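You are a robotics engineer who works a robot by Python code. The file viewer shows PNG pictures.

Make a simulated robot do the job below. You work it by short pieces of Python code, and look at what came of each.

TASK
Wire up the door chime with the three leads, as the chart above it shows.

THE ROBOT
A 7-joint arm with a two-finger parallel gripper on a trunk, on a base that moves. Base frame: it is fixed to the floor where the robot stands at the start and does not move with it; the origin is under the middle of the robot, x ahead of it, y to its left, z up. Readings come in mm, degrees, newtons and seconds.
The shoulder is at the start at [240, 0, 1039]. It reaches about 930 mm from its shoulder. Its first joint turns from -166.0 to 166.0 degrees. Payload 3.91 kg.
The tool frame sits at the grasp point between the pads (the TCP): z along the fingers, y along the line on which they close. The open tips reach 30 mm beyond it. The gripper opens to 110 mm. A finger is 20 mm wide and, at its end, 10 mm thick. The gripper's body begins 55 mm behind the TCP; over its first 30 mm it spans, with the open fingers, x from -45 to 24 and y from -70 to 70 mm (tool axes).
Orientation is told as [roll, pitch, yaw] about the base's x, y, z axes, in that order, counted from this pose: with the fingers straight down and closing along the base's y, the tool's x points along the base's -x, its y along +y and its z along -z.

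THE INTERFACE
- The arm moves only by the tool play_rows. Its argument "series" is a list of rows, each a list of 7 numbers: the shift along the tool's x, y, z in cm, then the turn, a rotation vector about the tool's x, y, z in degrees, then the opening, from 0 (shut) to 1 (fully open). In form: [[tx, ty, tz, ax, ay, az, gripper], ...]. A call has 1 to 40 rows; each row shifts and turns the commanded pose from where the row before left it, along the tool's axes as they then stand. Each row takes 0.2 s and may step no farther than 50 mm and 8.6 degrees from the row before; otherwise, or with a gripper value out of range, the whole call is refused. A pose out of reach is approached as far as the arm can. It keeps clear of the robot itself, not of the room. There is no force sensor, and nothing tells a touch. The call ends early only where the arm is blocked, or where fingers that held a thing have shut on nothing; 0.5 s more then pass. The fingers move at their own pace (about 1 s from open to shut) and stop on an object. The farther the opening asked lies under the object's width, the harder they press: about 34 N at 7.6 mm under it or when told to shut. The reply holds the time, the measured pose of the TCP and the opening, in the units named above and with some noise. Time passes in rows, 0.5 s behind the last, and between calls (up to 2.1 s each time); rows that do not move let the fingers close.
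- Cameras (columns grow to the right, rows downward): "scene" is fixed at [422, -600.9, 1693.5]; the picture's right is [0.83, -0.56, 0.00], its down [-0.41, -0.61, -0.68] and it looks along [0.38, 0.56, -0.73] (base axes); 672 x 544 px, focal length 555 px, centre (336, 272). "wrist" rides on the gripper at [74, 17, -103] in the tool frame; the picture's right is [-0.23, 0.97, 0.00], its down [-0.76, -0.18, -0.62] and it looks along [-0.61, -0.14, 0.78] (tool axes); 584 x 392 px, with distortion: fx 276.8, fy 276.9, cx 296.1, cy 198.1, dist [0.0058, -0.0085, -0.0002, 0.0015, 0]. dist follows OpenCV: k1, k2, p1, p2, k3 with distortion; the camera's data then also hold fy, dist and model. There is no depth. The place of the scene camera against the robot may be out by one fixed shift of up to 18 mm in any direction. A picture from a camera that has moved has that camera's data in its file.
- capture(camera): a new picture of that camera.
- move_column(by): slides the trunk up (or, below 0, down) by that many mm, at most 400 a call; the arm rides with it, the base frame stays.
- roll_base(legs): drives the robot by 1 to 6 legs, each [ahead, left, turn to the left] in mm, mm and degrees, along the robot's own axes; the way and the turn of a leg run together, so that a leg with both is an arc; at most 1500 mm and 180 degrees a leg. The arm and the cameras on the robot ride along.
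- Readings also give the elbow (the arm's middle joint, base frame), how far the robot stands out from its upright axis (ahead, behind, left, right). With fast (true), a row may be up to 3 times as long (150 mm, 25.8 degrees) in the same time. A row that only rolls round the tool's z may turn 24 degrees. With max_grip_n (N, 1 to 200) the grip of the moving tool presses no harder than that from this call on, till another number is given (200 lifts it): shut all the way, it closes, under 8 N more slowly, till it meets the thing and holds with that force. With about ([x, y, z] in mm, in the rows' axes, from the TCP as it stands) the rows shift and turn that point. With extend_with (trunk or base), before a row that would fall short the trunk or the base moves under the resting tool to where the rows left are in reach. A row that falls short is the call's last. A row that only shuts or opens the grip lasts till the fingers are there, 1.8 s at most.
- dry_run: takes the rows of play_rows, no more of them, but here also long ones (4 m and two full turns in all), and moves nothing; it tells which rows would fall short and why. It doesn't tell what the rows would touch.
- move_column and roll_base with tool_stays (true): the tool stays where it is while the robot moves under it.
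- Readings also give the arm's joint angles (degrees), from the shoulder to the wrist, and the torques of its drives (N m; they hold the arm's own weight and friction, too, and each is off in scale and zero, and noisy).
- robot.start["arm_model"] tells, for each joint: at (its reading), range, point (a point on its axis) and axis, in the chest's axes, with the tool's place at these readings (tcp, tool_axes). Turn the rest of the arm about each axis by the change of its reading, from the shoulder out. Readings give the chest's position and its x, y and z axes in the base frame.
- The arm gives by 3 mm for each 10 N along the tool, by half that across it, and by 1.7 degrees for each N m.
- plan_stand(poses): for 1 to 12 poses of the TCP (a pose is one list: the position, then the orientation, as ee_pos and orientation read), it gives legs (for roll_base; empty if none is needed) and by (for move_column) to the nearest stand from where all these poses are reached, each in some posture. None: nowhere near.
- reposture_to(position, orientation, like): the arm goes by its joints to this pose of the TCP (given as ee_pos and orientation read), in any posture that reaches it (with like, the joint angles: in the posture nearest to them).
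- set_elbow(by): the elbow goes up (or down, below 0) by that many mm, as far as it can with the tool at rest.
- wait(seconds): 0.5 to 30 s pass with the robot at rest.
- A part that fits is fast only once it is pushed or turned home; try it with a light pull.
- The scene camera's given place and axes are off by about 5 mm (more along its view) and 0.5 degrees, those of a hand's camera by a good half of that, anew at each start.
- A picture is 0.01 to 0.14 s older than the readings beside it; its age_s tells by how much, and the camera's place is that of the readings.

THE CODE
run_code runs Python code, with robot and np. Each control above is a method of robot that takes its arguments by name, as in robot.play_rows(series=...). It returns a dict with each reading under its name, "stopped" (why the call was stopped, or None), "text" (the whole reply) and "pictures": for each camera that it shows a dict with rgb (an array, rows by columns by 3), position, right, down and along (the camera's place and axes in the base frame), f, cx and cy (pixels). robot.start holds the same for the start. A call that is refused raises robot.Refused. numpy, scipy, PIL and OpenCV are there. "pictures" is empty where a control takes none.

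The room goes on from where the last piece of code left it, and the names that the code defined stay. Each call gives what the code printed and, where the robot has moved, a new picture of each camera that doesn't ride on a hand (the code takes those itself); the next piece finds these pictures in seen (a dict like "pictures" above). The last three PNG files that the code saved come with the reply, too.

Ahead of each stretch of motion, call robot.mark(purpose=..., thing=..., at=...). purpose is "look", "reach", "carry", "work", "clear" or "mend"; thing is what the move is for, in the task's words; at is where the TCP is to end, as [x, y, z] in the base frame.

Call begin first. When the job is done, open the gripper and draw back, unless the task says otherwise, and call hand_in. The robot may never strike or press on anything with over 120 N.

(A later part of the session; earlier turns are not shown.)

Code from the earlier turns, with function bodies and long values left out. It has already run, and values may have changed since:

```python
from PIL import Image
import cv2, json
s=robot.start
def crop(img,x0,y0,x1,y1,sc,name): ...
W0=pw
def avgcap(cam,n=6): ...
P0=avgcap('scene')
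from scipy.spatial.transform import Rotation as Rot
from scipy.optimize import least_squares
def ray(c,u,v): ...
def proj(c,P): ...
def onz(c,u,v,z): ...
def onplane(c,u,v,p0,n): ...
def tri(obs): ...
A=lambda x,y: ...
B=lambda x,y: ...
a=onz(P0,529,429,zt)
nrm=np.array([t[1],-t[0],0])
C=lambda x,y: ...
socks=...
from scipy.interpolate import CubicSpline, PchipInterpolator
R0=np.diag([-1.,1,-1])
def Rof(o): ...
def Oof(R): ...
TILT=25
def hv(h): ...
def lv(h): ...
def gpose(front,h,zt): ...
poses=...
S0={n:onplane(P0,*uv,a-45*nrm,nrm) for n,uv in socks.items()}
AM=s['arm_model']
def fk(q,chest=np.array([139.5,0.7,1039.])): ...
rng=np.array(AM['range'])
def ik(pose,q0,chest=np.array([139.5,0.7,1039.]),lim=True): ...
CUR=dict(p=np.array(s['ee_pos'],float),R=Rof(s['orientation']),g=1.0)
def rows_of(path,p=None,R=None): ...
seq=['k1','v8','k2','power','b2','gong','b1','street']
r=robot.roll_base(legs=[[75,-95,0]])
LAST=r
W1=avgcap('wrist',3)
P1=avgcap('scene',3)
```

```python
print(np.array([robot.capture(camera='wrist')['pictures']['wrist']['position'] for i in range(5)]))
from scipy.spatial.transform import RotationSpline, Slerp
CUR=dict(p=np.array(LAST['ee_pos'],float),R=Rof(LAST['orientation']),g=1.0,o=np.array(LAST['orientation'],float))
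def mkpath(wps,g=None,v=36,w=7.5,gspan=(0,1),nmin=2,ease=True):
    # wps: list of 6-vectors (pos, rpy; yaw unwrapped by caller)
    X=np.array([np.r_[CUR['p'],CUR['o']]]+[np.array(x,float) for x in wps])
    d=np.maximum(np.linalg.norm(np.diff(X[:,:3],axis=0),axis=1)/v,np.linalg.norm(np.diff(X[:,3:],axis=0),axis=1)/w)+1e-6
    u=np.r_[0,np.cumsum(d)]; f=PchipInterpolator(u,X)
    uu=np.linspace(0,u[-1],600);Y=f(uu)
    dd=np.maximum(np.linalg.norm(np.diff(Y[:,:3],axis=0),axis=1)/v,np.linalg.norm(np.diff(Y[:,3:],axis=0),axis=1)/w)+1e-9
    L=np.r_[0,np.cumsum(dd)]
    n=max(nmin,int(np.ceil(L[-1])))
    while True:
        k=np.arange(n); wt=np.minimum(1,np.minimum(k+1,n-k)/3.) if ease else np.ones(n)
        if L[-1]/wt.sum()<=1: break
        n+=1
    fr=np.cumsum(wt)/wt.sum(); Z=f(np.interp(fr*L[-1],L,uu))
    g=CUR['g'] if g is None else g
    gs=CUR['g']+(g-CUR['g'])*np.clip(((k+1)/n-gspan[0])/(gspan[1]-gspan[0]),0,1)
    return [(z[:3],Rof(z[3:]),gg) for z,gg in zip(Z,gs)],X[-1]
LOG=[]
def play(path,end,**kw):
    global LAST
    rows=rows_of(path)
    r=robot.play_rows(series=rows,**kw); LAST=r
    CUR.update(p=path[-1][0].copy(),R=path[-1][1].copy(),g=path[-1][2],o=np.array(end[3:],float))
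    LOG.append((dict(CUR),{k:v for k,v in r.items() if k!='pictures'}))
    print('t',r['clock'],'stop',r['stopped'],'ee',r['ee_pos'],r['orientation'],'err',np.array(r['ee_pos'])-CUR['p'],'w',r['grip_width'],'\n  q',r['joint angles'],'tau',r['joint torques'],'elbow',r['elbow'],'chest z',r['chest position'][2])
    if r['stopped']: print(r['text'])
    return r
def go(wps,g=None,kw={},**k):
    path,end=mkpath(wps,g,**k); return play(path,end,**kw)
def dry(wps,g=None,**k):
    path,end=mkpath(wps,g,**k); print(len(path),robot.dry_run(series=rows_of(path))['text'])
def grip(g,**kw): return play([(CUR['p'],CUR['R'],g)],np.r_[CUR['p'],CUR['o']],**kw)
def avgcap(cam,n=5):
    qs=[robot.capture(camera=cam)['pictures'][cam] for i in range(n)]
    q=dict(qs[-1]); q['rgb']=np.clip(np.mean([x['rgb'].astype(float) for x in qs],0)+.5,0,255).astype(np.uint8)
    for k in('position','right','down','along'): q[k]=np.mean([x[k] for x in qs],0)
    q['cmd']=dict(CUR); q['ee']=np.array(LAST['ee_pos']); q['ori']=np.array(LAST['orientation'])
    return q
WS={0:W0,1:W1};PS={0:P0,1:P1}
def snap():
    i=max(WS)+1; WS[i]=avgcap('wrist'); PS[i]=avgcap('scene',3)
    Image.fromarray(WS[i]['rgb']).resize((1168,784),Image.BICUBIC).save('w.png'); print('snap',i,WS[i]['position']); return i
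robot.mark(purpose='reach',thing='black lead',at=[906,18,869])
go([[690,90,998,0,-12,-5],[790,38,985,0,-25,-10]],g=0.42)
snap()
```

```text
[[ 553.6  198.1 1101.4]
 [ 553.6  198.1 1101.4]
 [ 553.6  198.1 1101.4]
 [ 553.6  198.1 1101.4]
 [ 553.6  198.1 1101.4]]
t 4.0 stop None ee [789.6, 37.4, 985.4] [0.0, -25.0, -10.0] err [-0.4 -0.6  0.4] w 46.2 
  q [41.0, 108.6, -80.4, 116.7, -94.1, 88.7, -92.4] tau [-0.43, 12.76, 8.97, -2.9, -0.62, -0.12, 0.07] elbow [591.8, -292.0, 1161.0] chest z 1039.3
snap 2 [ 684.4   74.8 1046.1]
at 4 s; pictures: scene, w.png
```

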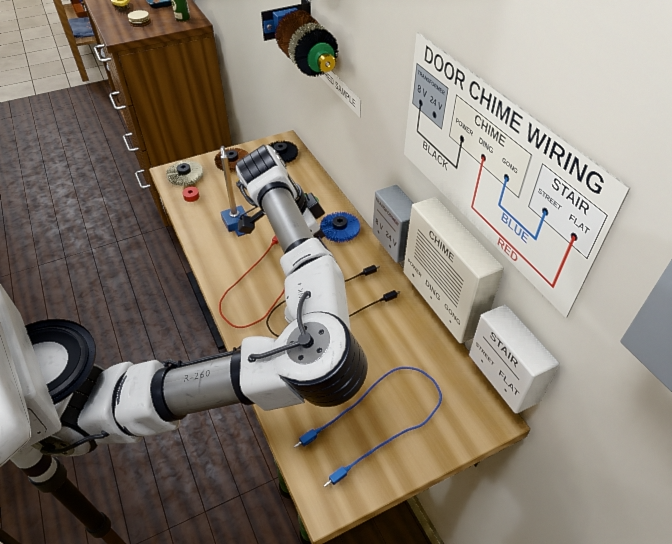

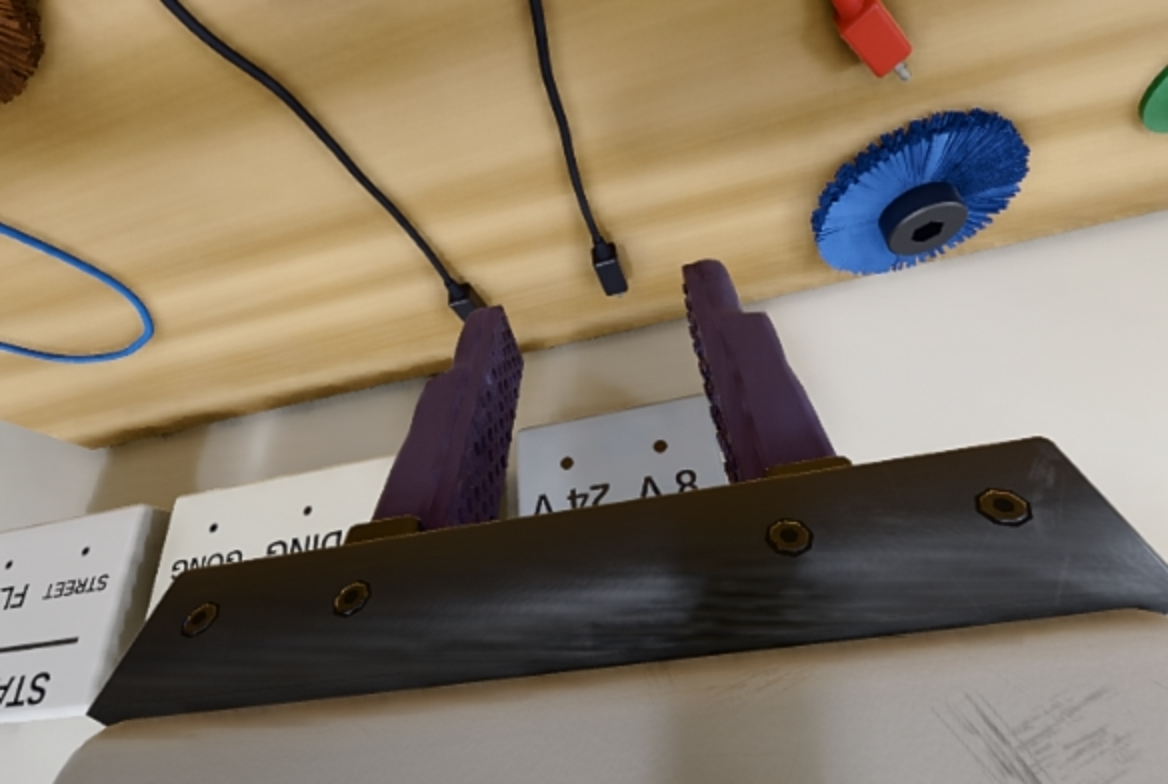

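```python
def blob(c,u,v,r=5,it=3):
    g=c['rgb'].astype(float).mean(2)
    g=(g/255)**2.2
    for _ in range(it):
        x0,y0=int(round(u)),int(round(v));R=r+2
        ys,xs=np.mgrid[max(0,y0-R):y0+R+1,max(0,x0-R):x0+R+1]
        pt=g[ys,xs];d=np.hypot(xs-u,ys-v)
        bg=np.median(pt[(d>r-.5)&(d<r+1.5)]);w=np.clip(bg-pt,0,None)*(d<=r);w=np.clip(w-0.15*w.max(),0,None)
        u,v=(w*xs).sum()/w.sum(),(w*ys).sum()/w.sum()
    return float(u),float(v)
OBS={}  # name -> list of (kind, idx, u, v)
def add(n,kind,i,uv): OBS.setdefault(n,{})[(kind,i)]=tuple(uv)
for n,uv in socks.items(): add(n,'s',0,blob(P0,*uv,r=3))
for n,uv in dict(v8=(660,446),v24=(567,463),ding=(308,511),gong=(213,527),street=(85,551),flat=(9,565)).items(): add(n,'w',2,blob(WS[2],uv[0]/2,uv[1]/2,r=5 if n!='flat' else 4))
cam=lambda k,i:(PS if k=='s' else WS)[i]
for n,o in OBS.items():
    if len(o)>1: print(n,o,tri([(cam(*k),*uv) for k,uv in o.items()]))
for i in (0,1,2):
    c=WS[i]; rr=[s,None,LAST][i]
    if rr is None: continue
    R=Rof(rr['orientation']); print(R.T@(c['position']-rr['ee_pos']), np.round(R.T@np.array([c['right'],c['down'],c['along']]).T,4).tolist())
print(CUR['R'].T@(WS[2]['position']-CUR['p']))
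def zoom(c,u,v,h=30,sc=14,name='a.png',gamma=1,pts=None,hv_=None):
    hy=h if hv_ is None else hv_
    x0,y0=max(0,int(u)-h),max(0,int(v)-hy); im=c['rgb'][y0:y0+2*hy,x0:x0+2*h]
    im=(255*(im/255.)**gamma).astype(np.uint8)
    im=cv2.resize(im,None,fx=sc,fy=sc,interpolation=cv2.INTER_CUBIC)
    st=5 if h<=40 else 10
    for x in range(x0,x0+2*h):
        if x%st==0: X=int((x-x0+.5)*sc);cv2.line(im,(X,0),(X,8),(0,255,0),1);cv2.putText(im,str(x),(X-12,20),0,.4,(0,255,0),1)
    for y in range(y0,y0+2*hy):
        if y%st==0: Y=int((y-y0+.5)*sc);cv2.line(im,(0,Y),(8,Y),(0,255,0),1);cv2.putText(im,str(y),(10,Y+4),0,.4,(0,255,0),1)
    if pts is not None:
        for q in np.atleast_2d(pts): cv2.circle(im,(int((q[0]-x0+.5)*sc),int((q[1]-y0+.5)*sc)),2,(0,255,255),-1)
    if name: Image.fromarray(im).save(name)
    print(name,'origin',x0,y0,'scale',sc); return im
zoom(WS[2],304,134,h=25,sc=18,gamma=.6);zoom(WS[2],437,25,h=28,sc=16,name='b.png');zoom(WS[1],350,222,h=25,sc=18,name='c.png');
```

```text
v8 {('s', 0): (377.9481889485557, 231.3704234883245), ('w', 2): (329.6420201969724, 222.74178032770885)} (array([937.02,  18.61, 946.31]), [1.0, 1.0])
v24 {('s', 0): (389.58926601380864, 245.85310106929384), ('w', 2): (283.0159468863934, 231.1421993490572)} (array([929.68, -28.23, 947.37]), [0.1, 0.1])
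ding {('s', 0): (430.61036944112163, 297.0026317900231), ('w', 2): (153.33669840032852, 254.91008416474867)} (array([ 907.09, -173.31,  950.38]), [1.9, 1.9])
gong {('s', 0): (449.77099766015965, 320.9920444575574), ('w', 2): (106.28772939398354, 263.50142294948404)} (array([ 898.14, -232.41,  951.25]), [2.5, 2.5])
street {('s', 0): (481.55239284667596, 360.54662112117967), ('w', 2): (42.33882519089541, 275.15230652248334)} (array([ 885.26, -320.47,  952.32]), [3.3, 3.3])
flat {('s', 0): (505.1011661377796, 389.8710020590824), ('w', 2): (3.999033986510999, 282.0011563836218)} (array([ 876.93, -379.14,  952.76]), [3.7, 3.7])
[  73.49   19.13 -101.83] [[-0.2288, -0.7608, -0.6074], [0.9735, -0.1789, -0.1426], [-0.0001, -0.6239, 0.7815]]
[  74.13   18.56 -101.54] [[-0.2281, -0.7611, -0.6073], [0.9737, -0.1787, -0.1417], [-0.0007, -0.6236, 0.7818]]
[  74.22   17.9  -102.03]
a.png origin 279 109 scale 18
b.png origin 409 0 scale 16
c.png origin 325 197 scale 18
at 4 s; pictures: a.png, b.png, c.png
```

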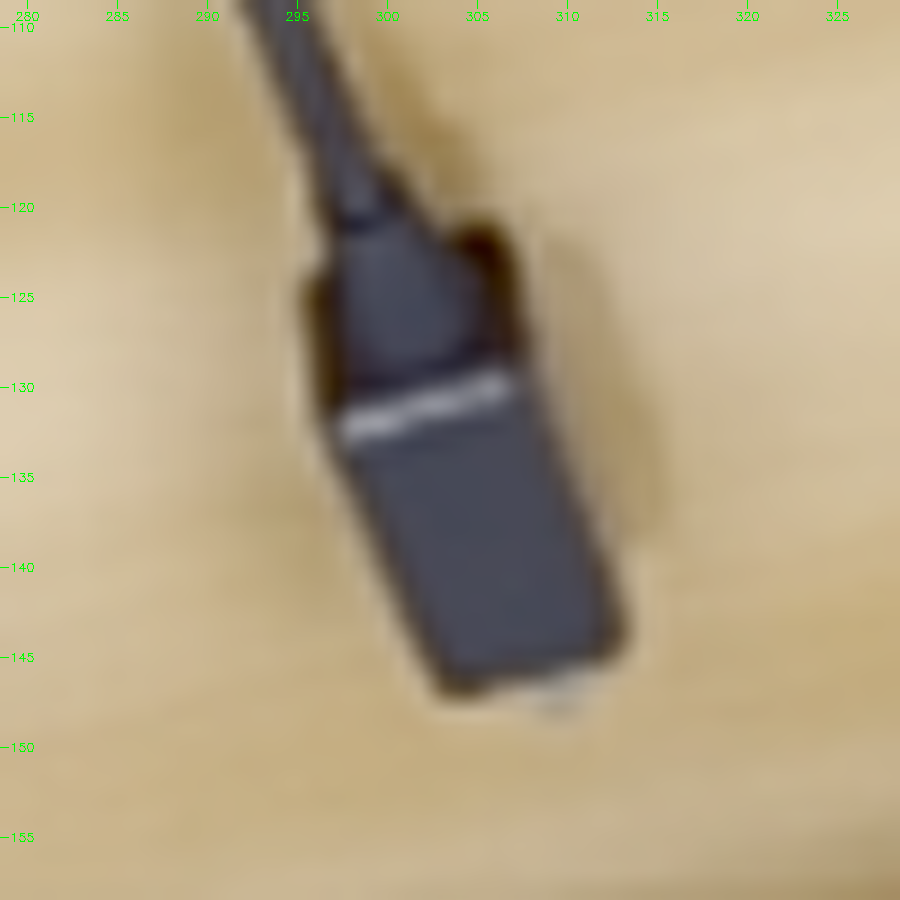

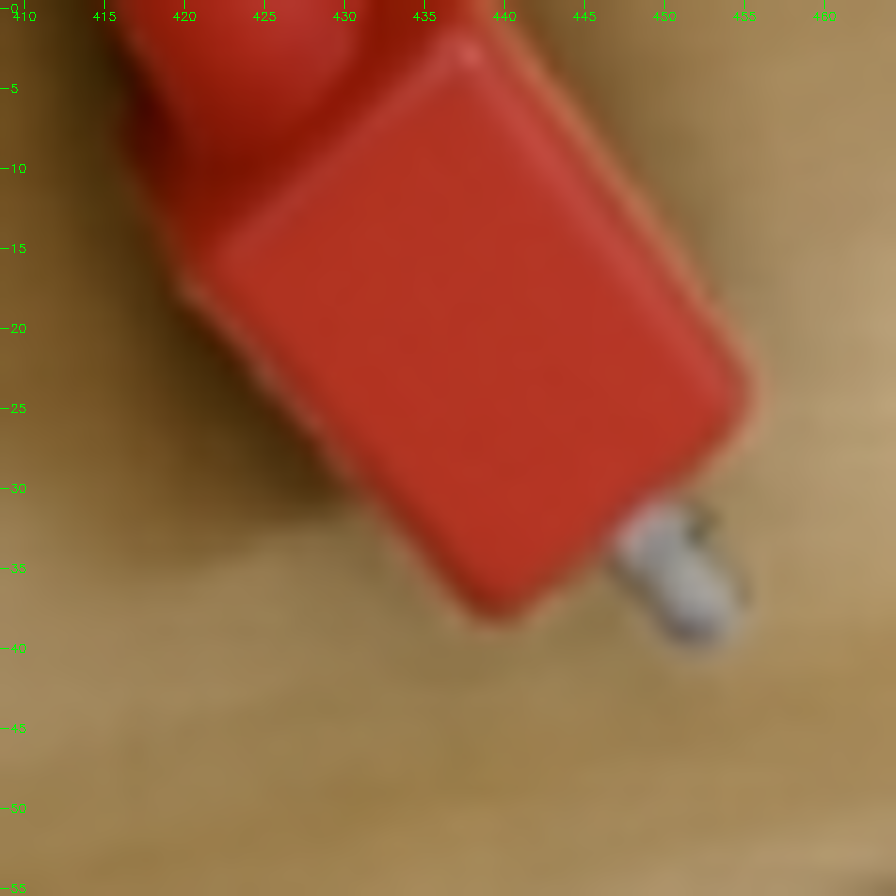

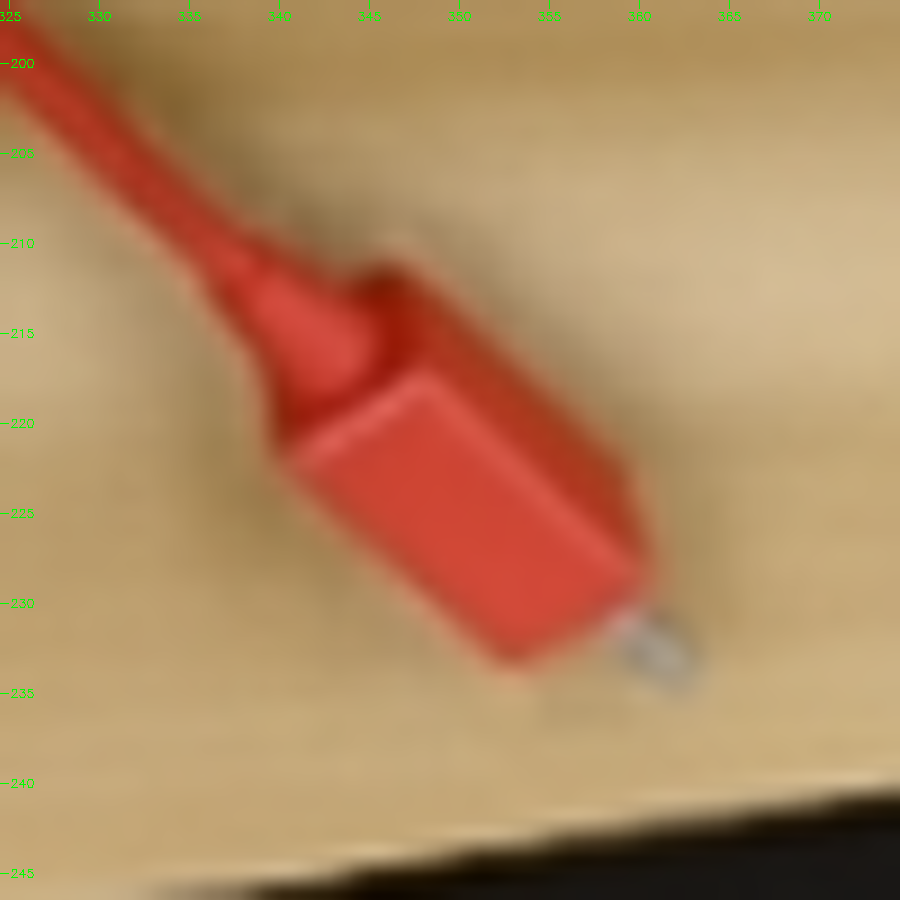

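```python
def tile(ims,name,cols=3):
    h=max(i.shape[0] for i in ims);w=max(i.shape[1] for i in ims);rws=(len(ims)+cols-1)//cols
    T=np.zeros((h*rws,w*cols,3),np.uint8)
    for k,i in enumerate(ims): T[(k//cols)*h:(k//cols)*h+i.shape[0],(k%cols)*w:(k%cols)*w+i.shape[1]]=i
    Image.fromarray(T).save(name)
import io,contextlib
def ztile(items,name,h=15,sc=12,cols=3,gamma=.6):
    with contextlib.redirect_stdout(io.StringIO()):
        tile([zoom(c,u,v,h=h,sc=sc,name=None,gamma=gamma,pts=[(u,v)]) for c,u,v in items],name,cols)
ztile([(W0,17,266),(W1,32,213),(P0,315.2,362.6),(WS[2],463.5,115),(P0,339.6,220.2),(W0,329.5,236),(W1,407,175),(PS[2],243,232),(WS[2],47,223)],'a.png')
ztile([(W0,200,178),(W0,412,135),(WS[2],250,168),(WS[2],348,145)],'b.png',h=25,sc=10,cols=2)
ztile([(P0,279,237),(P0,310,248),(P0,371,270),(P0,391,295),(P0,305,438),(P0,336,476)],'c.png',gamma=.8)
```

```text
at 4 s; pictures: a.png, b.png, c.png
```

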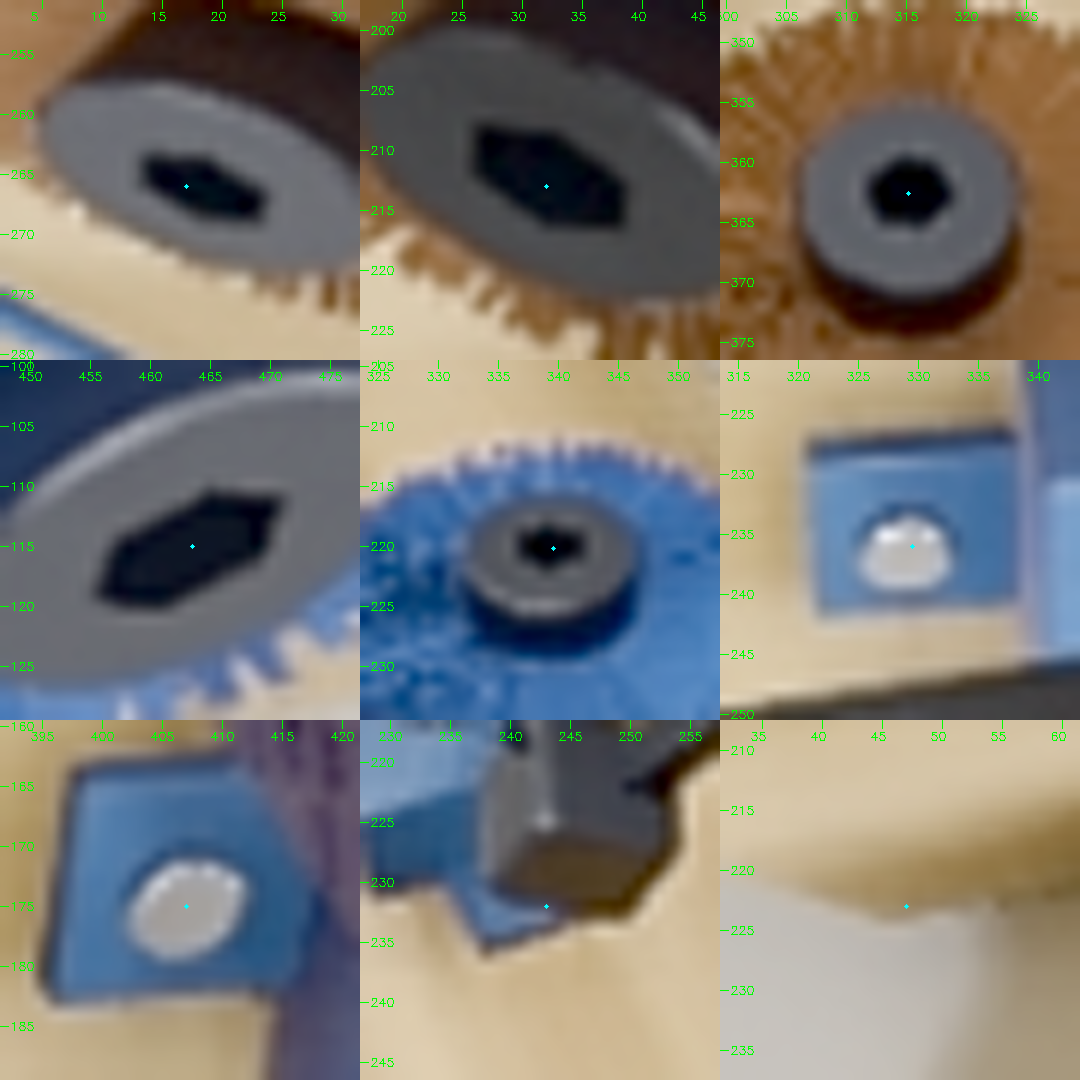

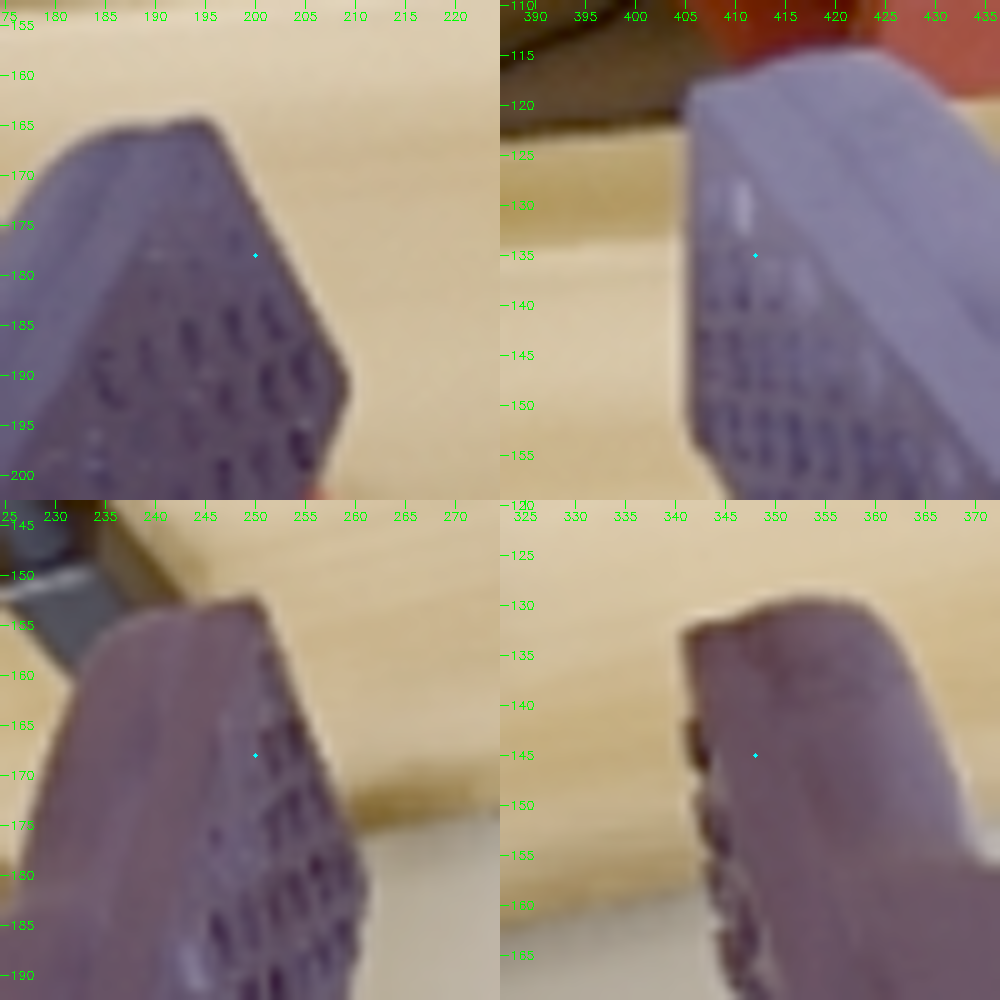

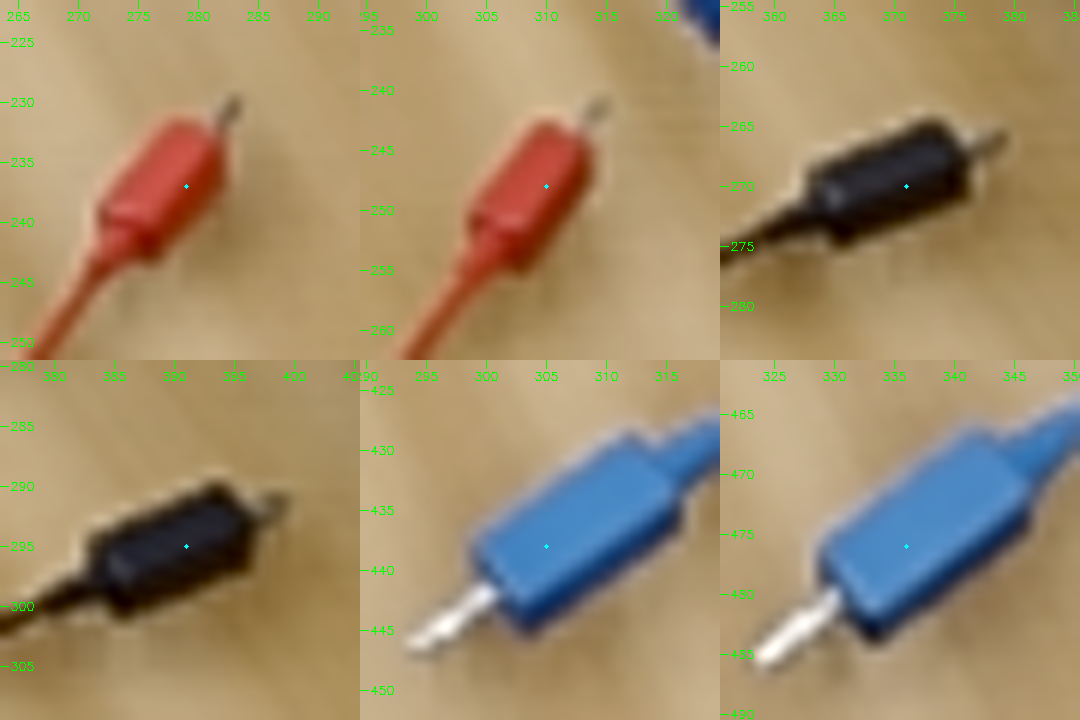

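```python
for n,k,i,uv in [('brown','w',0,(18.4,266.3)),('brown','w',1,(32.2,212.3)),('brown','s',0,(315.1,362.5)),('blueb','w',2,(463.2,115.2)),('blueb','s',0,(339.2,220.1)),
 ('bolt','w',0,(328.8,236.8)),('bolt','w',1,(407.1,175.4)),('flc','w',0,(321.4,242.0)),('flc','w',1,(395.8,183.4)),
 ('r1tip','w',1,(362.2,233.6)),('r1tip','s',0,(283.0,230.1)),('r2tip','w',2,(452.7,38.0)),('r2tip','s',0,(314.6,241.2)),('k1tip','w',2,(309.2,146.8)),('k1tip','s',0,(378.6,266.1)),
 ('k1rr','w',2,(297.6,132.6)),('k1rr','s',0,(365.0,270.9)),('r2rr','w',2,(421.6,16.0)),('r2rr','s',0,(306.6,251.3)),('r1rr','w',1,(341.2,222.1)),('r1rr','s',0,(275.1,239.6))]: add(n,k,i,uv)
FING=[(1,-1,109.9,(195.6,163.8)),(-1,-1,109.9,(209.8,190.8)),(1,1,109.9,(405,118.2)),(-1,1,109.9,(405.3,153.8)),(1,-1,46.2,(250.5,151.8)),(-1,-1,46.2,(261.5,179.5)),(1,1,46.2,(340.3,132.3))]
TC0=np.array([73.9,18.3,-101.8]); RC0=Rot.from_matrix(np.array([[-0.2285,-0.761,-0.6073],[0.9736,-0.1788,-0.1421],[-0.0004,-0.6237,0.7817]])).as_matrix()
TP={0:(np.array(s['ee_pos']),Rof(s['orientation'])),1:(np.array([627.3,179.9,999.8]),Rof([0,-.1,.1]))}
def toolpose(i):
    if i in TP: return TP[i]
    c=WS[i];R=c['cmd']['R']
    return (c['cmd']['p']+c['ee']+(c['position']-R@TC0))/3,R
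def mk(c,pos,M):
    d={k:c[k] for k in c if k in('f','fy','cx','cy','dist','rgb')}; d.update(position=pos,right=M[:,0],down=M[:,1],along=M[:,2]); return d
rv=lambda x:Rot.from_rotvec(x,degrees=True).as_matrix()
MS0=Rot.from_matrix(np.array([P0['right'],P0['down'],P0['along']]).T).as_matrix()
CAL=dict(w=np.zeros(6),s=np.zeros(6),d={},f=np.array([10,0,30.]))
def toolcam(cal=None,i=0):
    cal=cal or CAL; return mk(WS[i],TC0+cal['w'][:3],RC0@rv(cal['w'][3:]))
def wc(i,cal=None):
    cal=cal or CAL;p,R=toolpose(i);d=cal['d'].get(i,np.zeros(6));p=p+d[:3];R=rv(d[3:])@R
    return mk(WS[i],p+R@(TC0+cal['w'][:3]),R@RC0@rv(cal['w'][3:]))
def sc_(i=0,cal=None):
    cal=cal or CAL;return mk(PS[i],P0['position']+cal['s'][:3],MS0@rv(cal['s'][3:]))
cam=lambda k,i,cal=None:(sc_ if k=='s' else wc)(i,cal)
SK=['v8','v24','power','ding','gong','street','flat']
PT={}
def BA(verbose=True):
    global CAL,COV
    names=[n for n,o in OBS.items() if len(o)>1]; ids=sorted({i for n in names for k,i in OBS[n] if k=='w'})
    X0=np.array([tri([(cam(*k),*uv) for k,uv in OBS[n].items()])[0] for n in names])
    def un(x): return dict(w=x[:6],s=x[6:12],f=x[12:15],d={i:x[15+6*j:21+6*j] for j,i in enumerate(ids)}),x[15+6*len(ids):].reshape(-1,3)
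    def f(x,lab=None):
        cal,X=un(x);res=[x[:3]/3,x[3:6]/.3,x[6:9]/12,x[9:12]/.5,(cal['f']-[10,0,30])/.4]
        for i in ids: res+=[cal['d'][i][:3]/(1.5 if i==0 else .6 if i==1 else .35),cal['d'][i][3:]/(.15 if i<2 else .06)]
        cs={}
        for n,Xi in zip(names,X):
            for k,uv in OBS[n].items(): cs.setdefault(k,[]).append((n,Xi,uv))
        for k,l in cs.items():
            e=np.atleast_2d(proj(cam(*k,cal),np.array([a[1] for a in l])))-np.array([a[2] for a in l])
            sg=np.array([.2 if (a[0] in SK or a[0].startswith('t_')) else .4 for a in l])[:,None]
            res.append((e/sg).ravel())
            if lab is not None: lab.append((k,{a[0]:ee.round(1).tolist() for a,ee in zip(l,e)}))
        tc=toolcam(cal);fx=cal['f']
        e=proj(tc,np.array([[a*fx[0],b*(w/2+fx[1]),fx[2]] for a,b,w,_ in FING]))-np.array([q[3] for q in FING]);res.append(e.ravel()/.5)
        if lab is not None: lab.append(('fing',e.round(1).tolist()))
        S=np.array([Xi for n,Xi in zip(names,X) if n in SK]); res.append((S[:,2]-S[:,2].mean())/.3)
        return np.concatenate(res)
    x0=np.r_[CAL['w'],CAL['s'],CAL['f'],np.zeros(6*len(ids)),X0.ravel()]
    r=least_squares(f,x0,loss='soft_l1',f_scale=1.5);CAL,X=un(r.x);sd=np.sqrt(np.diag(np.linalg.inv(r.jac.T@r.jac)))
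    print('cost',r.cost,'w',CAL['w'],sd[:6],'s',CAL['s'],'f',CAL['f'])
    for n,Xi,e in zip(names,X,un(sd)[1]):
        PT[n]=Xi
        if verbose or n in SK: print(n,Xi,e)
    if verbose:
        lab=[];f(r.x,lab)
        for l in lab: print(l)
        print(CAL['d'])
BA()
```

```text
cost 8.602498967132833 w [ 0.41 -2.13  1.91  0.02 -0.03 -0.03] [0.71 0.49 0.96 0.25 0.18 0.11] s [-9.94  2.07  2.84  0.04 -0.2   0.31] f [ 9.65  0.64 29.97]
v8 [922.24  20.16 951.09] [2.9  0.8  1.41]
v24 [916.22 -24.82 951.03] [2.78 1.18 1.4 ]
ding [ 897.32 -166.74  951.06] [2.54 2.46 1.4 ]
gong [ 889.43 -225.43  951.06] [2.5  2.97 1.4 ]
street [ 877.68 -313.51  951.12] [2.49 3.73 1.42]
flat [ 869.87 -372.42  951.07] [2.51 4.23 1.44]
brown [ 680.4  -125.34  877.8 ] [1.51 2.31 2.27]
blueb [923.01 156.98 879.04] [3.86 1.63 2.82]
bolt [738.06 272.39 857.37] [2.97 1.22 3.47]
flc [747.63 261.38 855.32] [3.12 1.14 3.53]
r1tip [814.84 219.51 857.78] [2.47 1.23 2.64]
r2tip [852.26 147.75 860.24] [3.4  1.71 3.73]
k1tip [922.79  11.19 859.36] [3.18 0.94 2.53]
k1rr [887.38  10.91 866.13] [2.81 0.91 2.46]
r2rr [817.32 123.14 870.24] [2.78 1.22 3.56]
r1rr [782.43 196.55 864.73] [2.17 1.03 2.51]
(('s', 0), {'v8': [0.0, -0.0], 'v24': [-0.0, 0.0], 'ding': [-0.0, 0.0], 'gong': [0.0, -0.0], 'street': [0.0, 0.0], 'flat': [-0.0, 0.0], 'brown': [-0.0, 0.0], 'blueb': [-0.0, -0.0], 'r1tip': [-0.0, 0.0], 'r2tip': [-0.0, 0.1], 'k1tip': [-0.0, 0.0], 'k1rr': [-0.0, 0.1], 'r2rr': [0.1, -0.2], 'r1rr': [0.0, -0.1]})
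(('w', 2), {'v8': [-0.0, -0.0], 'v24': [0.0, 0.0], 'ding': [0.0, 0.0], 'gong': [-0.0, -0.0], 'street': [0.0, -0.0], 'flat': [0.0, 0.0], 'blueb': [-0.0, -0.0], 'r2tip': [0.0, 0.0], 'k1tip': [0.0, 0.0], 'k1rr': [0.0, 0.0], 'r2rr': [-0.0, -0.0]})
(('w', 0), {'brown': [-0.0, 0.0], 'bolt': [0.0, 0.0], 'flc': [-0.0, -0.0]})
(('w', 1), {'brown': [0.0, 0.0], 'bolt': [-0.0, -0.0], 'flc': [0.0, 0.0], 'r1tip': [0.0, 0.0], 'r1rr': [-0.0, -0.0]})
('fing', [[-0.4, -0.4], [0.2, 0.1], [0.3, 0.3], [-0.4, -1.2], [0.1, -0.2], [0.2, 1.2], [-0.2, 0.2]])
{0: array([ 0.01, -0.1 ,  0.26, -0.02, -0.01, -0.  ]), 1: array([ 0.01, -0.  , -0.07, -0.  ,  0.01,  0.02]), 2: array([ 0.  ,  0.  ,  0.01,  0.01, -0.  ,  0.  ])}
at 4 s; pictures: none, as the robot has not moved
```

```python
go([[866,21,955,0,-25,-10]],g=0.36)
i=snap()
for n in PT: print(n,proj(wc(i),PT[n]))
```

```text
t 5.4 stop None ee [865.5, 19.0, 954.0] [0.0, -24.9, -10.0] err [-0.5 -2.  -1. ] w 39.4 
  q [38.4, 105.2, -86.6, 104.9, -98.8, 83.9, -101.6] tau [-0.12, 14.73, 9.29, -2.36, -0.63, -0.15, 0.03] elbow [607.4, -282.2, 1135.3] chest z 1039.3
snap 3 [ 759.9   56.5 1015.7]
v8 [331.62 223.61]
v24 [263.8  235.83]
ding [ 85.33 268.31]
gong [ 24.87 279.16]
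street [-51.71 292.72]
flat [-93.34 299.8 ]
brown [5528.17 2861.28]
blueb [530.84  63.26]
bolt [ 8787762.51 -9987345.07]
flc [-2.69e+15  3.10e+15]
r1tip [355.27 142.48]
r2tip [537.17 -84.02]
k1tip [303.09 118.77]
k1rr [285.3   93.36]
r2rr [ 501.43 -156.05]
r1rr [-1678.91  2725.12]
at 5 s; pictures: scene, w.png
```

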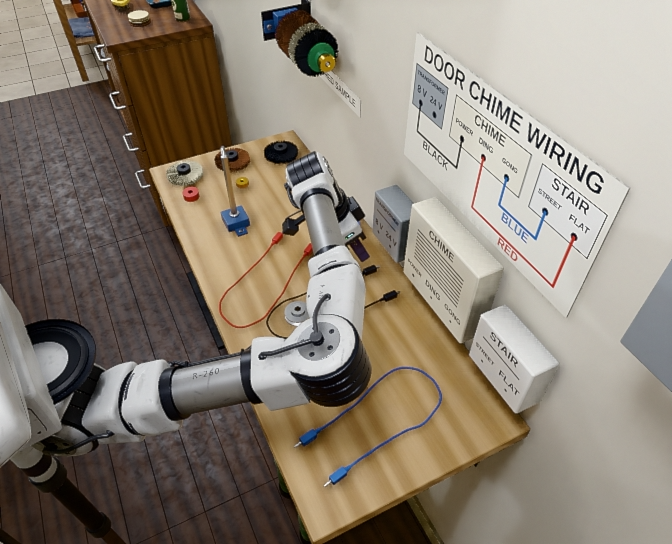

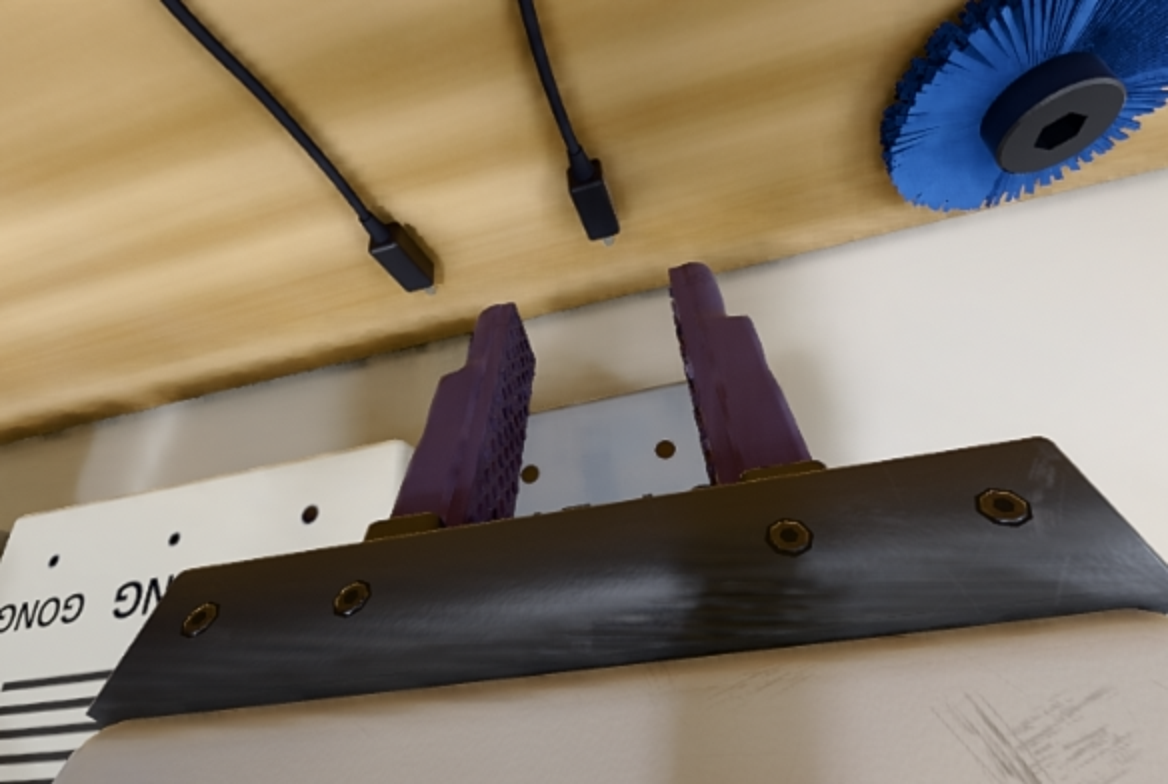

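```python
for c,r in LOG:
    print(c['p'],r['ee_pos'],fk(r['joint angles'],np.array([214.5,-95,1039.3]))[0],r['chest position'],r['robot x, y, heading'])
for i in (2,3): print(WS[i]['position']-WS[i]['cmd']['R']@TC0)
for n,uv in dict(v8=(665,449),v24=(530,474),power=(310,514),ding=(174,539),gong=(54,561)).items(): add(n,'w',3,blob(WS[3],uv[0]/2,uv[1]/2,r=7 if n!='v24' else 5.2))
del OBS['v24'][('w',3)]
zoom(WS[3],296,100,h=28,sc=16,gamma=.6);zoom(WS[3],201,127,h=25,sc=18,name='b.png',gamma=.6)
ztile([(WS[3],530.5,65.2)]+[(WS[3],*OBS[n][('w',3)]) for n in('v8','power','ding')],'c.png',h=18,cols=2)
```

```text
[790.  38. 985.] [789.6, 37.4, 985.4] [790.31  37.61 985.71] [213.5, -95.3, 1039.3] [74.1, -97.0, -0.2]
[866.  21. 955.] [865.5, 19.0, 954.0] [865.96  19.86 954.9 ] [213.6, -95.3, 1039.3] [74.1, -97.0, -0.2]
[789.55  37.68 985.07]
[865.05  19.38 954.67]
Traceback (most recent call last):
  File "code13", line 5, in <module>
    for n,uv in dict(v8=(665,449),v24=(530,474),power=(310,514),ding=(174,539),gong=(54,561)).items(): add(n,'w',3,blob(WS[3],uv[0]/2,uv[1]/2,r=7 if n!='v24' else 5.2))
                                                                                                                   ~~~~^^^^^^^^^^^^^^^^^^^^^^^^^^^^^^^^^^^^^^^^^^^^^^^^
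  File "code9", line 8, in blob
    pt=g[ys,xs];d=np.hypot(xs-u,ys-v)
       ~^^^^^^^
IndexError: arrays used as indices must be of integer (or boolean) type
at 5 s; pictures: none, as the robot has not moved
```

```python
for n,uv in dict(v8=(665,449),power=(310,514),ding=(174,539),gong=(54,561)).items(): add(n,'w',3,blob(WS[3],uv[0]/2,uv[1]/2,r=7))
zoom(WS[3],296,100,h=28,sc=16,gamma=.6);zoom(WS[3],201,127,h=25,sc=18,name='b.png',gamma=.6)
ztile([(WS[3],530.5,65.2),(WS[3],264.8,236.6)]+[(WS[3],*OBS[n][('w',3)]) for n in('v8','power','ding','gong')],'c.png',h=15,cols=3)
```

```text
a.png origin 268 72 scale 16
b.png origin 176 102 scale 18
at 5 s; pictures: a.png, b.png, c.png
```

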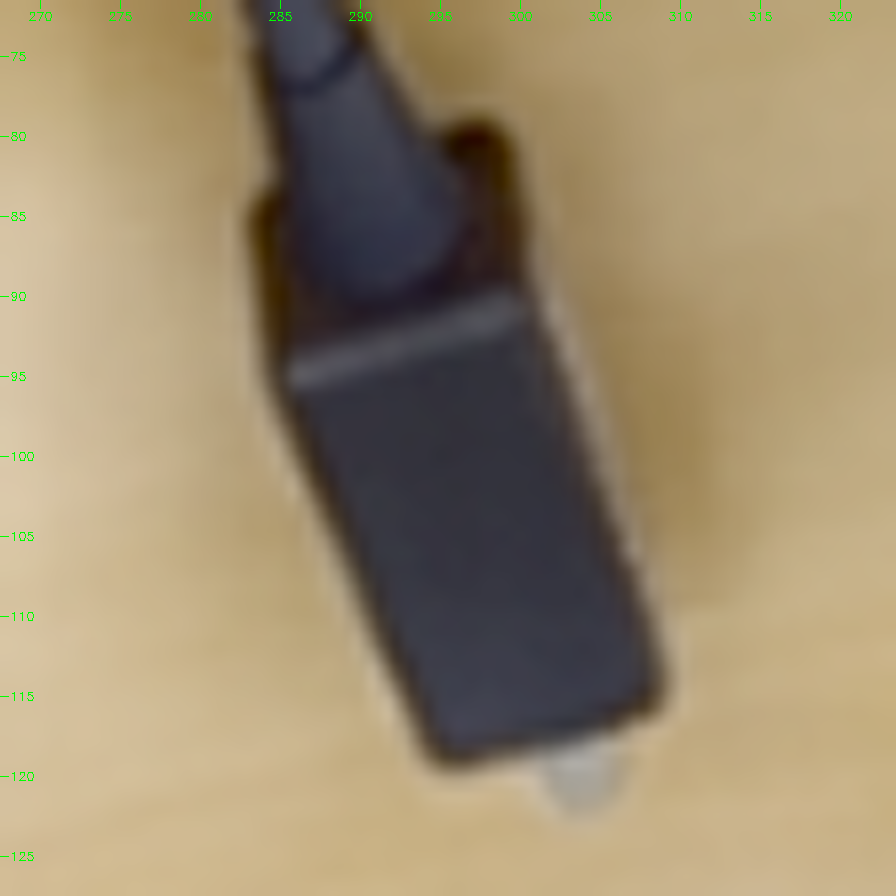

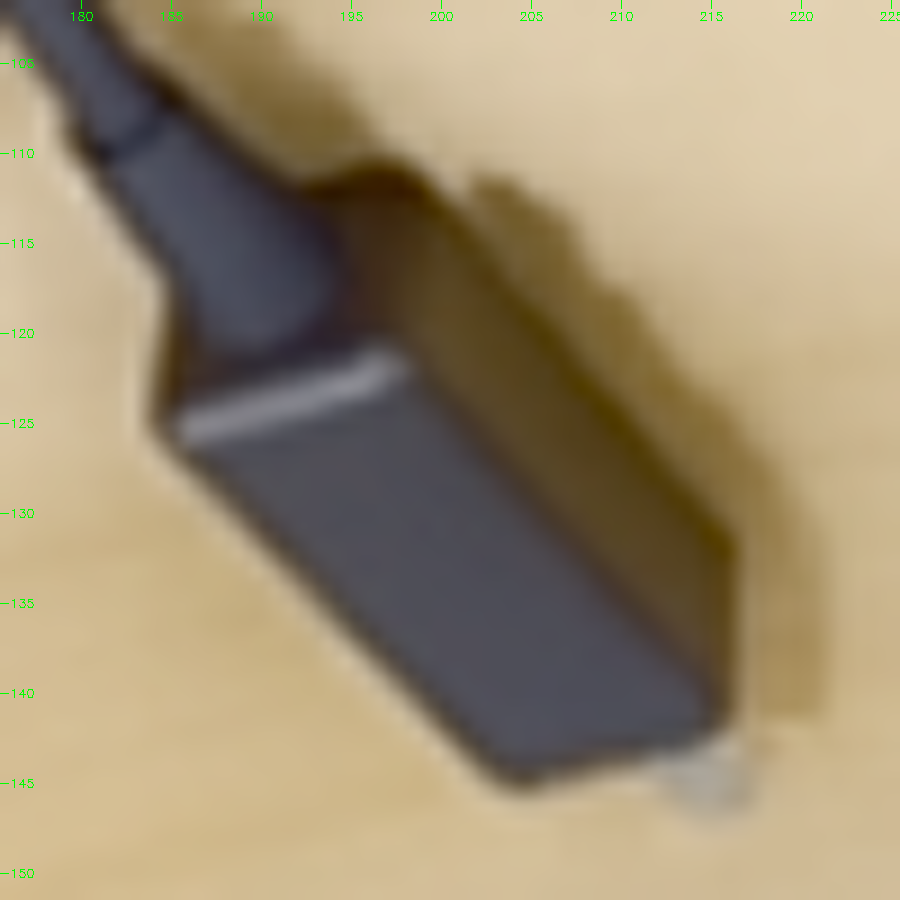

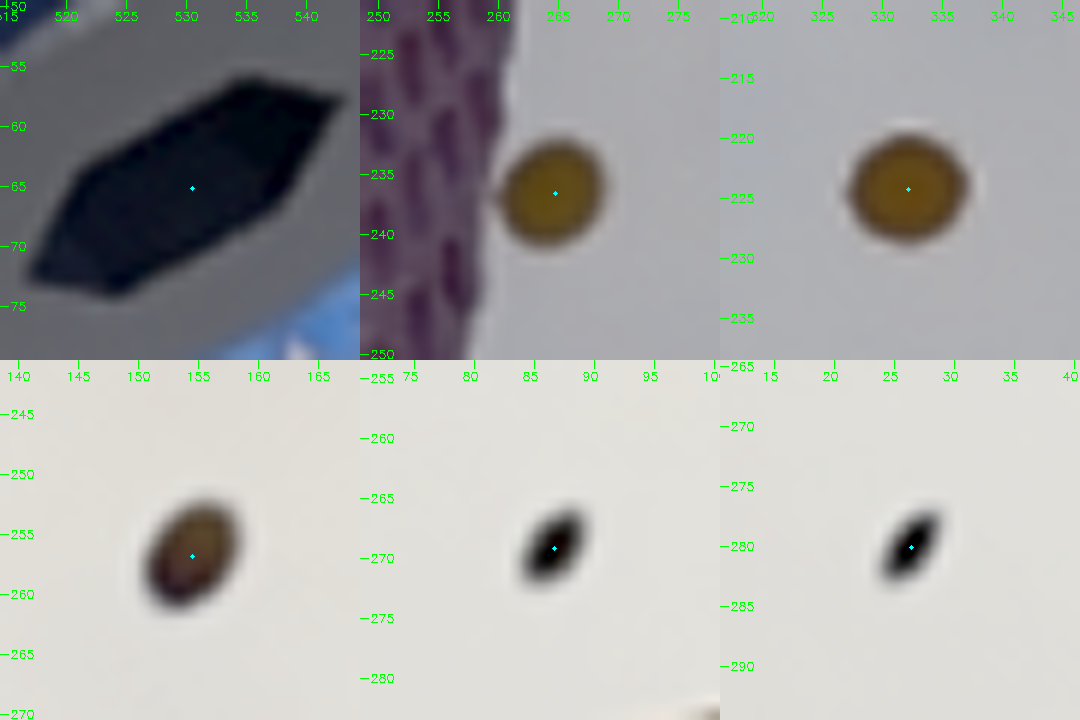

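```python
print(robot.capture(camera='wrist')['pictures']['wrist']['position'])
add('v24','w',3,(264.6,236.6));add('blueb','w',3,(529.8,65.0));add('k1rr','w',3,(286.0,95.0));add('k1tip','w',3,(303.8,120.3))
add('k2rr','w',3,(185.7,125.6));add('k2rr','s',0,(384.9,296.4));add('k2tip','w',3,(215.4,145.1));add('k2tip','s',0,(398.6,291.4))
def toolpose(i):
    if i in TP: return TP[i]
    c=WS[i];R=c['cmd']['R']
    Rm=Rot.from_matrix([R,Rof(c['ori']),np.array([c['right'],c['down'],c['along']]).T@RC0.T]).mean(weights=[.3,1,1]).as_matrix()
    return (c['ee']+(c['position']-Rm@TC0))/2,Rm
BA()
from scipy.ndimage import map_coordinates
from scipy.spatial import ConvexHull
DIM=np.array([24.,13,13,1.0]) # L,W,H,round
PIN=14.
def boxpts(dim):
    L,W,H,r=dim;P=[]
    for sx in(0,1):
        for sy in(-1,1):
            for sz in(-1,1):
                c=np.array([-r if sx else -L+r,sy*(W/2-r),sz*(H/2-r)]);sg=np.array([1 if sx else -1,sy,sz])
                for d in([1,0,0],[0,1,0],[0,0,1],[1,1,0],[1,0,1],[0,1,1],[1,1,1]):
                    d=np.array(d,float);P.append(c+sg*d/np.linalg.norm(d)*r)
    return np.array(P)
def Rp(x): return Rot.from_euler('ZYX',x[3:6],degrees=True).as_matrix() # heading,pitch(down +),roll
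def sil(c,x,dim):
    uv=proj(c,boxpts(dim)@Rp(x).T+x[:3]);h=ConvexHull(uv);return uv[h.vertices],h.equations
def chan(c,col):
    im=c['rgb'].astype(float)
    return {'k':im.mean(2),'r':im[...,1],'b':im[...,0]}[col]
def edges(c,x,dim,col,sr=3,excl=None,minl=2.5):
    V,E=sil(c,x,dim);g=chan(c,col);out=[];R=Rp(x)
    def near(pt,a,b,r):
        A,B=proj(c,x[:3]+R@a),proj(c,x[:3]+R@b);z=(x[:3]-c['position'])@c['along'];t=np.clip((pt-A)@(B-A)/((B-A)@(B-A)),0,1)
        return np.linalg.norm(pt-A-t*(B-A))<r*c['f']/z+.7
    for a,b in zip(V,np.roll(V,-1,0)):
        l=np.linalg.norm(b-a)
        if l<minl: continue
        t=(b-a)/l;n=np.array([t[1],-t[0]])
        if n@(a-V.mean(0))<0:n=-n
        for s_ in np.arange(.5,l-.2,1):
            pt=a+t*s_
            if near(pt,[0,0,0],[PIN-2,0,0],2.2) or near(pt,[-dim[0],0,0],[-dim[0]-20,0,0],4.2): continue
            if excl and excl(pt): continue
            ds=np.arange(-sr,sr+.01,.1);Q=pt+ds[:,None]*n
            pr=map_coordinates(g,[Q[:,1],Q[:,0]],order=3,mode='nearest');gr=np.gradient(pr);k=gr.argmax()
            if gr[k]<1.0 or k in(0,len(ds)-1): continue
            w=np.clip(gr-.5*gr[k],0,None)*(abs(ds-ds[k])<1.2);out.append(pt+n*(w@ds)/w.sum())
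    return np.array(out)
def sdist(c,x,dim,pts):
    V,E=sil(c,x,dim);return (pts@E[:,:2].T+E[:,2]).max(1)
def showfit(c,x,dim,pts=None,h=30,sc=9,gamma=.6):
    V,_=sil(c,x,dim);m=V.mean(0);x0,y0=max(0,int(m[0])-h),max(0,int(m[1])-h)
    with contextlib.redirect_stdout(io.StringIO()): im=zoom(c,*m,h=h,sc=sc,name=None,gamma=gamma,pts=pts)
    T=lambda q:((np.array(q)-[x0,y0]+.5)*sc).astype(np.int32)
    cv2.polylines(im,[T(V)],True,(0,255,0),1)
    tp=x[:3]+Rp(x)@[PIN-2,0,0];z=(tp-c['position'])@c['along']
    cv2.circle(im,tuple(int(a) for a in T(proj(c,tp))),int(2*c['f']/z*sc),(255,0,255),1)
    return im
PL={n:np.r_[PT[n+'rr'][:2]+(23*hv(h)+5.5*lv(h))[:2],859,h,0,0] for n,h in dict(k1=-10,k2=-6,r1=28,r2=28).items()}
VW={'k1':[('w',2),('w',3),('s',0)],'k2':[('w',3),('s',0)],'r1':[('w',1),('s',0)],'r2':[('w',2),('s',0)]}
def jointfit(VW):
    global DIM
    ns=list(VW);cs={k:cam(*k) for n in ns for k in VW[n]}
    for sr in (4,3,2,1.5):
        ED={(n,k):edges(cs[k],PL[n],DIM,n[0],sr) for n in ns for k in VW[n]}
        def un(x): return np.r_[x[1:4],1.0],{n:np.r_[x[4+3*j:6+3*j],x[0],x[6+3*j],0,0] for j,n in enumerate(ns)}
        def f(x):
            d,P=un(x);return np.concatenate([(sdist(cs[k],P[n],d,e)-(x[-1] if k[0]=='s' else 0))*(1 if k[0]=='w' else .7) for (n,k),e in ED.items()])
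        r=least_squares(f,np.r_[PL[ns[0]][2],DIM[:3],np.concatenate([PL[n][[0,1,3]] for n in ns]),0],loss='soft_l1',f_scale=.3,diff_step=None)
        DIM,P=un(r.x);PL.update(P)
    print(DIM,P,r.x[-1],np.std(r.fun))
    tile([showfit(cs[k],PL[n],DIM,e,h=30 if k[0]=='w' else 15,sc=6 if k[0]=='w' else 12) for (n,k),e in ED.items()],'a.png')
jointfit(VW)
```

```text
[ 759.9   56.5 1015.7]
cost 10.00593650155679 w [ 0.26 -2.16  1.88  0.08 -0.03  0.  ] [0.63 0.42 0.93 0.2  0.15 0.1 ] s [-13.31  -2.7    5.69   0.11  -0.11   0.26] f [ 9.63  0.64 29.99]
v8 [924.23  19.41 950.14] [1.53 0.5  0.89]
v24 [918.12 -25.94 950.11] [1.47 0.7  0.89]
power [ 906.82 -109.67  950.21] [1.41 1.12 0.89]
ding [ 898.96 -168.89  950.18] [1.41 1.4  0.89]
gong [ 891.02 -227.98  950.2 ] [1.44 1.69 0.9 ]
street [ 879.09 -316.63  950.22] [1.53 2.14 0.92]
flat [ 871.22 -375.91  950.17] [1.6  2.44 0.93]
brown [ 680.85 -127.25  876.26] [1.26 1.46 1.71]
blueb [925.8  157.72 876.96] [1.9  1.01 1.51]
bolt [738.29 272.45 856.9 ] [2.93 1.18 3.44]
flc [747.87 261.42 854.83] [3.08 1.1  3.5 ]
r1tip [816.1  219.54 856.39] [1.81 1.15 2.12]
r2tip [854.48 148.55 857.7 ] [2.16 1.13 2.38]
k1tip [925.1   10.39 857.54] [1.74 0.61 1.53]
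k1rr [889.28  10.04 864.35] [1.52 0.58 1.49]
r2rr [819.12 123.61 867.79] [1.81 0.85 2.29]
r1rr [783.51 196.47 863.37] [1.63 0.99 2.01]
k2rr [880.96 -67.85 864.92] [1.39 0.98 1.39]
k2tip [916.33 -68.06 858.27] [1.58 0.99 1.44]
(('s', 0), {'v8': [-0.0, -0.0], 'v24': [-0.0, 0.0], 'power': [0.0, 0.0], 'ding': [-0.0, 0.0], 'gong': [0.0, -0.0], 'street': [-0.0, 0.0], 'flat': [-0.0, 0.0], 'brown': [0.0, -0.0], 'blueb': [0.1, -0.0], 'r1tip': [-0.0, 0.1], 'r2tip': [-0.0, 0.1], 'k1tip': [0.0, 0.0], 'k1rr': [-0.1, 0.2], 'r2rr': [0.1, -0.1], 'r1rr': [0.0, -0.1], 'k2rr': [-0.1, 0.1], 'k2tip': [0.1, -0.2]})
(('w', 2), {'v8': [-0.0, -0.1], 'v24': [-0.0, 0.0], 'ding': [-0.0, 0.0], 'gong': [0.0, 0.0], 'street': [0.0, -0.0], 'flat': [0.0, 0.0], 'blueb': [-0.1, -0.0], 'r2tip': [0.0, 0.0], 'k1tip': [0.1, 0.1], 'k1rr': [0.0, 0.1], 'r2rr': [-0.0, -0.0]})
(('w', 3), {'v8': [0.0, 0.0], 'v24': [0.0, 0.0], 'power': [0.0, -0.0], 'ding': [0.0, -0.0], 'gong': [-0.0, -0.0], 'blueb': [0.0, 0.0], 'k1tip': [-0.0, -0.1], 'k1rr': [0.0, -0.0], 'k2rr': [0.0, 0.1], 'k2tip': [-0.1, -0.1]})
(('w', 0), {'brown': [-0.0, -0.0], 'bolt': [0.0, 0.0], 'flc': [-0.0, -0.0]})
(('w', 1), {'brown': [0.0, 0.0], 'bolt': [-0.0, -0.0], 'flc': [0.0, 0.0], 'r1tip': [0.0, 0.0], 'r1rr': [-0.0, -0.0]})
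('fing', [[-0.3, -0.3], [0.2, 0.1], [0.3, 0.2], [-0.4, -1.3], [0.2, -0.2], [0.2, 1.2], [-0.2, 0.1]])
{0: array([-0.08,  0.04,  0.3 ,  0.  , -0.01, -0.02]), 1: array([-0.02, -0.02, -0.07, -0.01,  0.01,  0.02]), 2: array([ 0.08, -0.13, -0.04, -0.02, -0.  ,  0.01]), 3: array([-0.06,  0.14,  0.04,  0.03, -0.  , -0.01])}
[27.26 11.88 12.28  1.  ] {'k1': array([917.16,  10.92, 857.05,  -6.67,   0.  ,   0.  ]), 'k2': array([909.17, -67.69, 857.05,  -5.47,   0.  ,   0.  ]), 'r1': array([804.58, 213.32, 857.05,  30.11,   0.  ,   0.  ]), 'r2': array([843.83, 142.65, 857.05,  29.04,   0.  ,   0.  ])} -0.10550792275257563 0.30336933848946374
at 5 s; pictures: a.png
```

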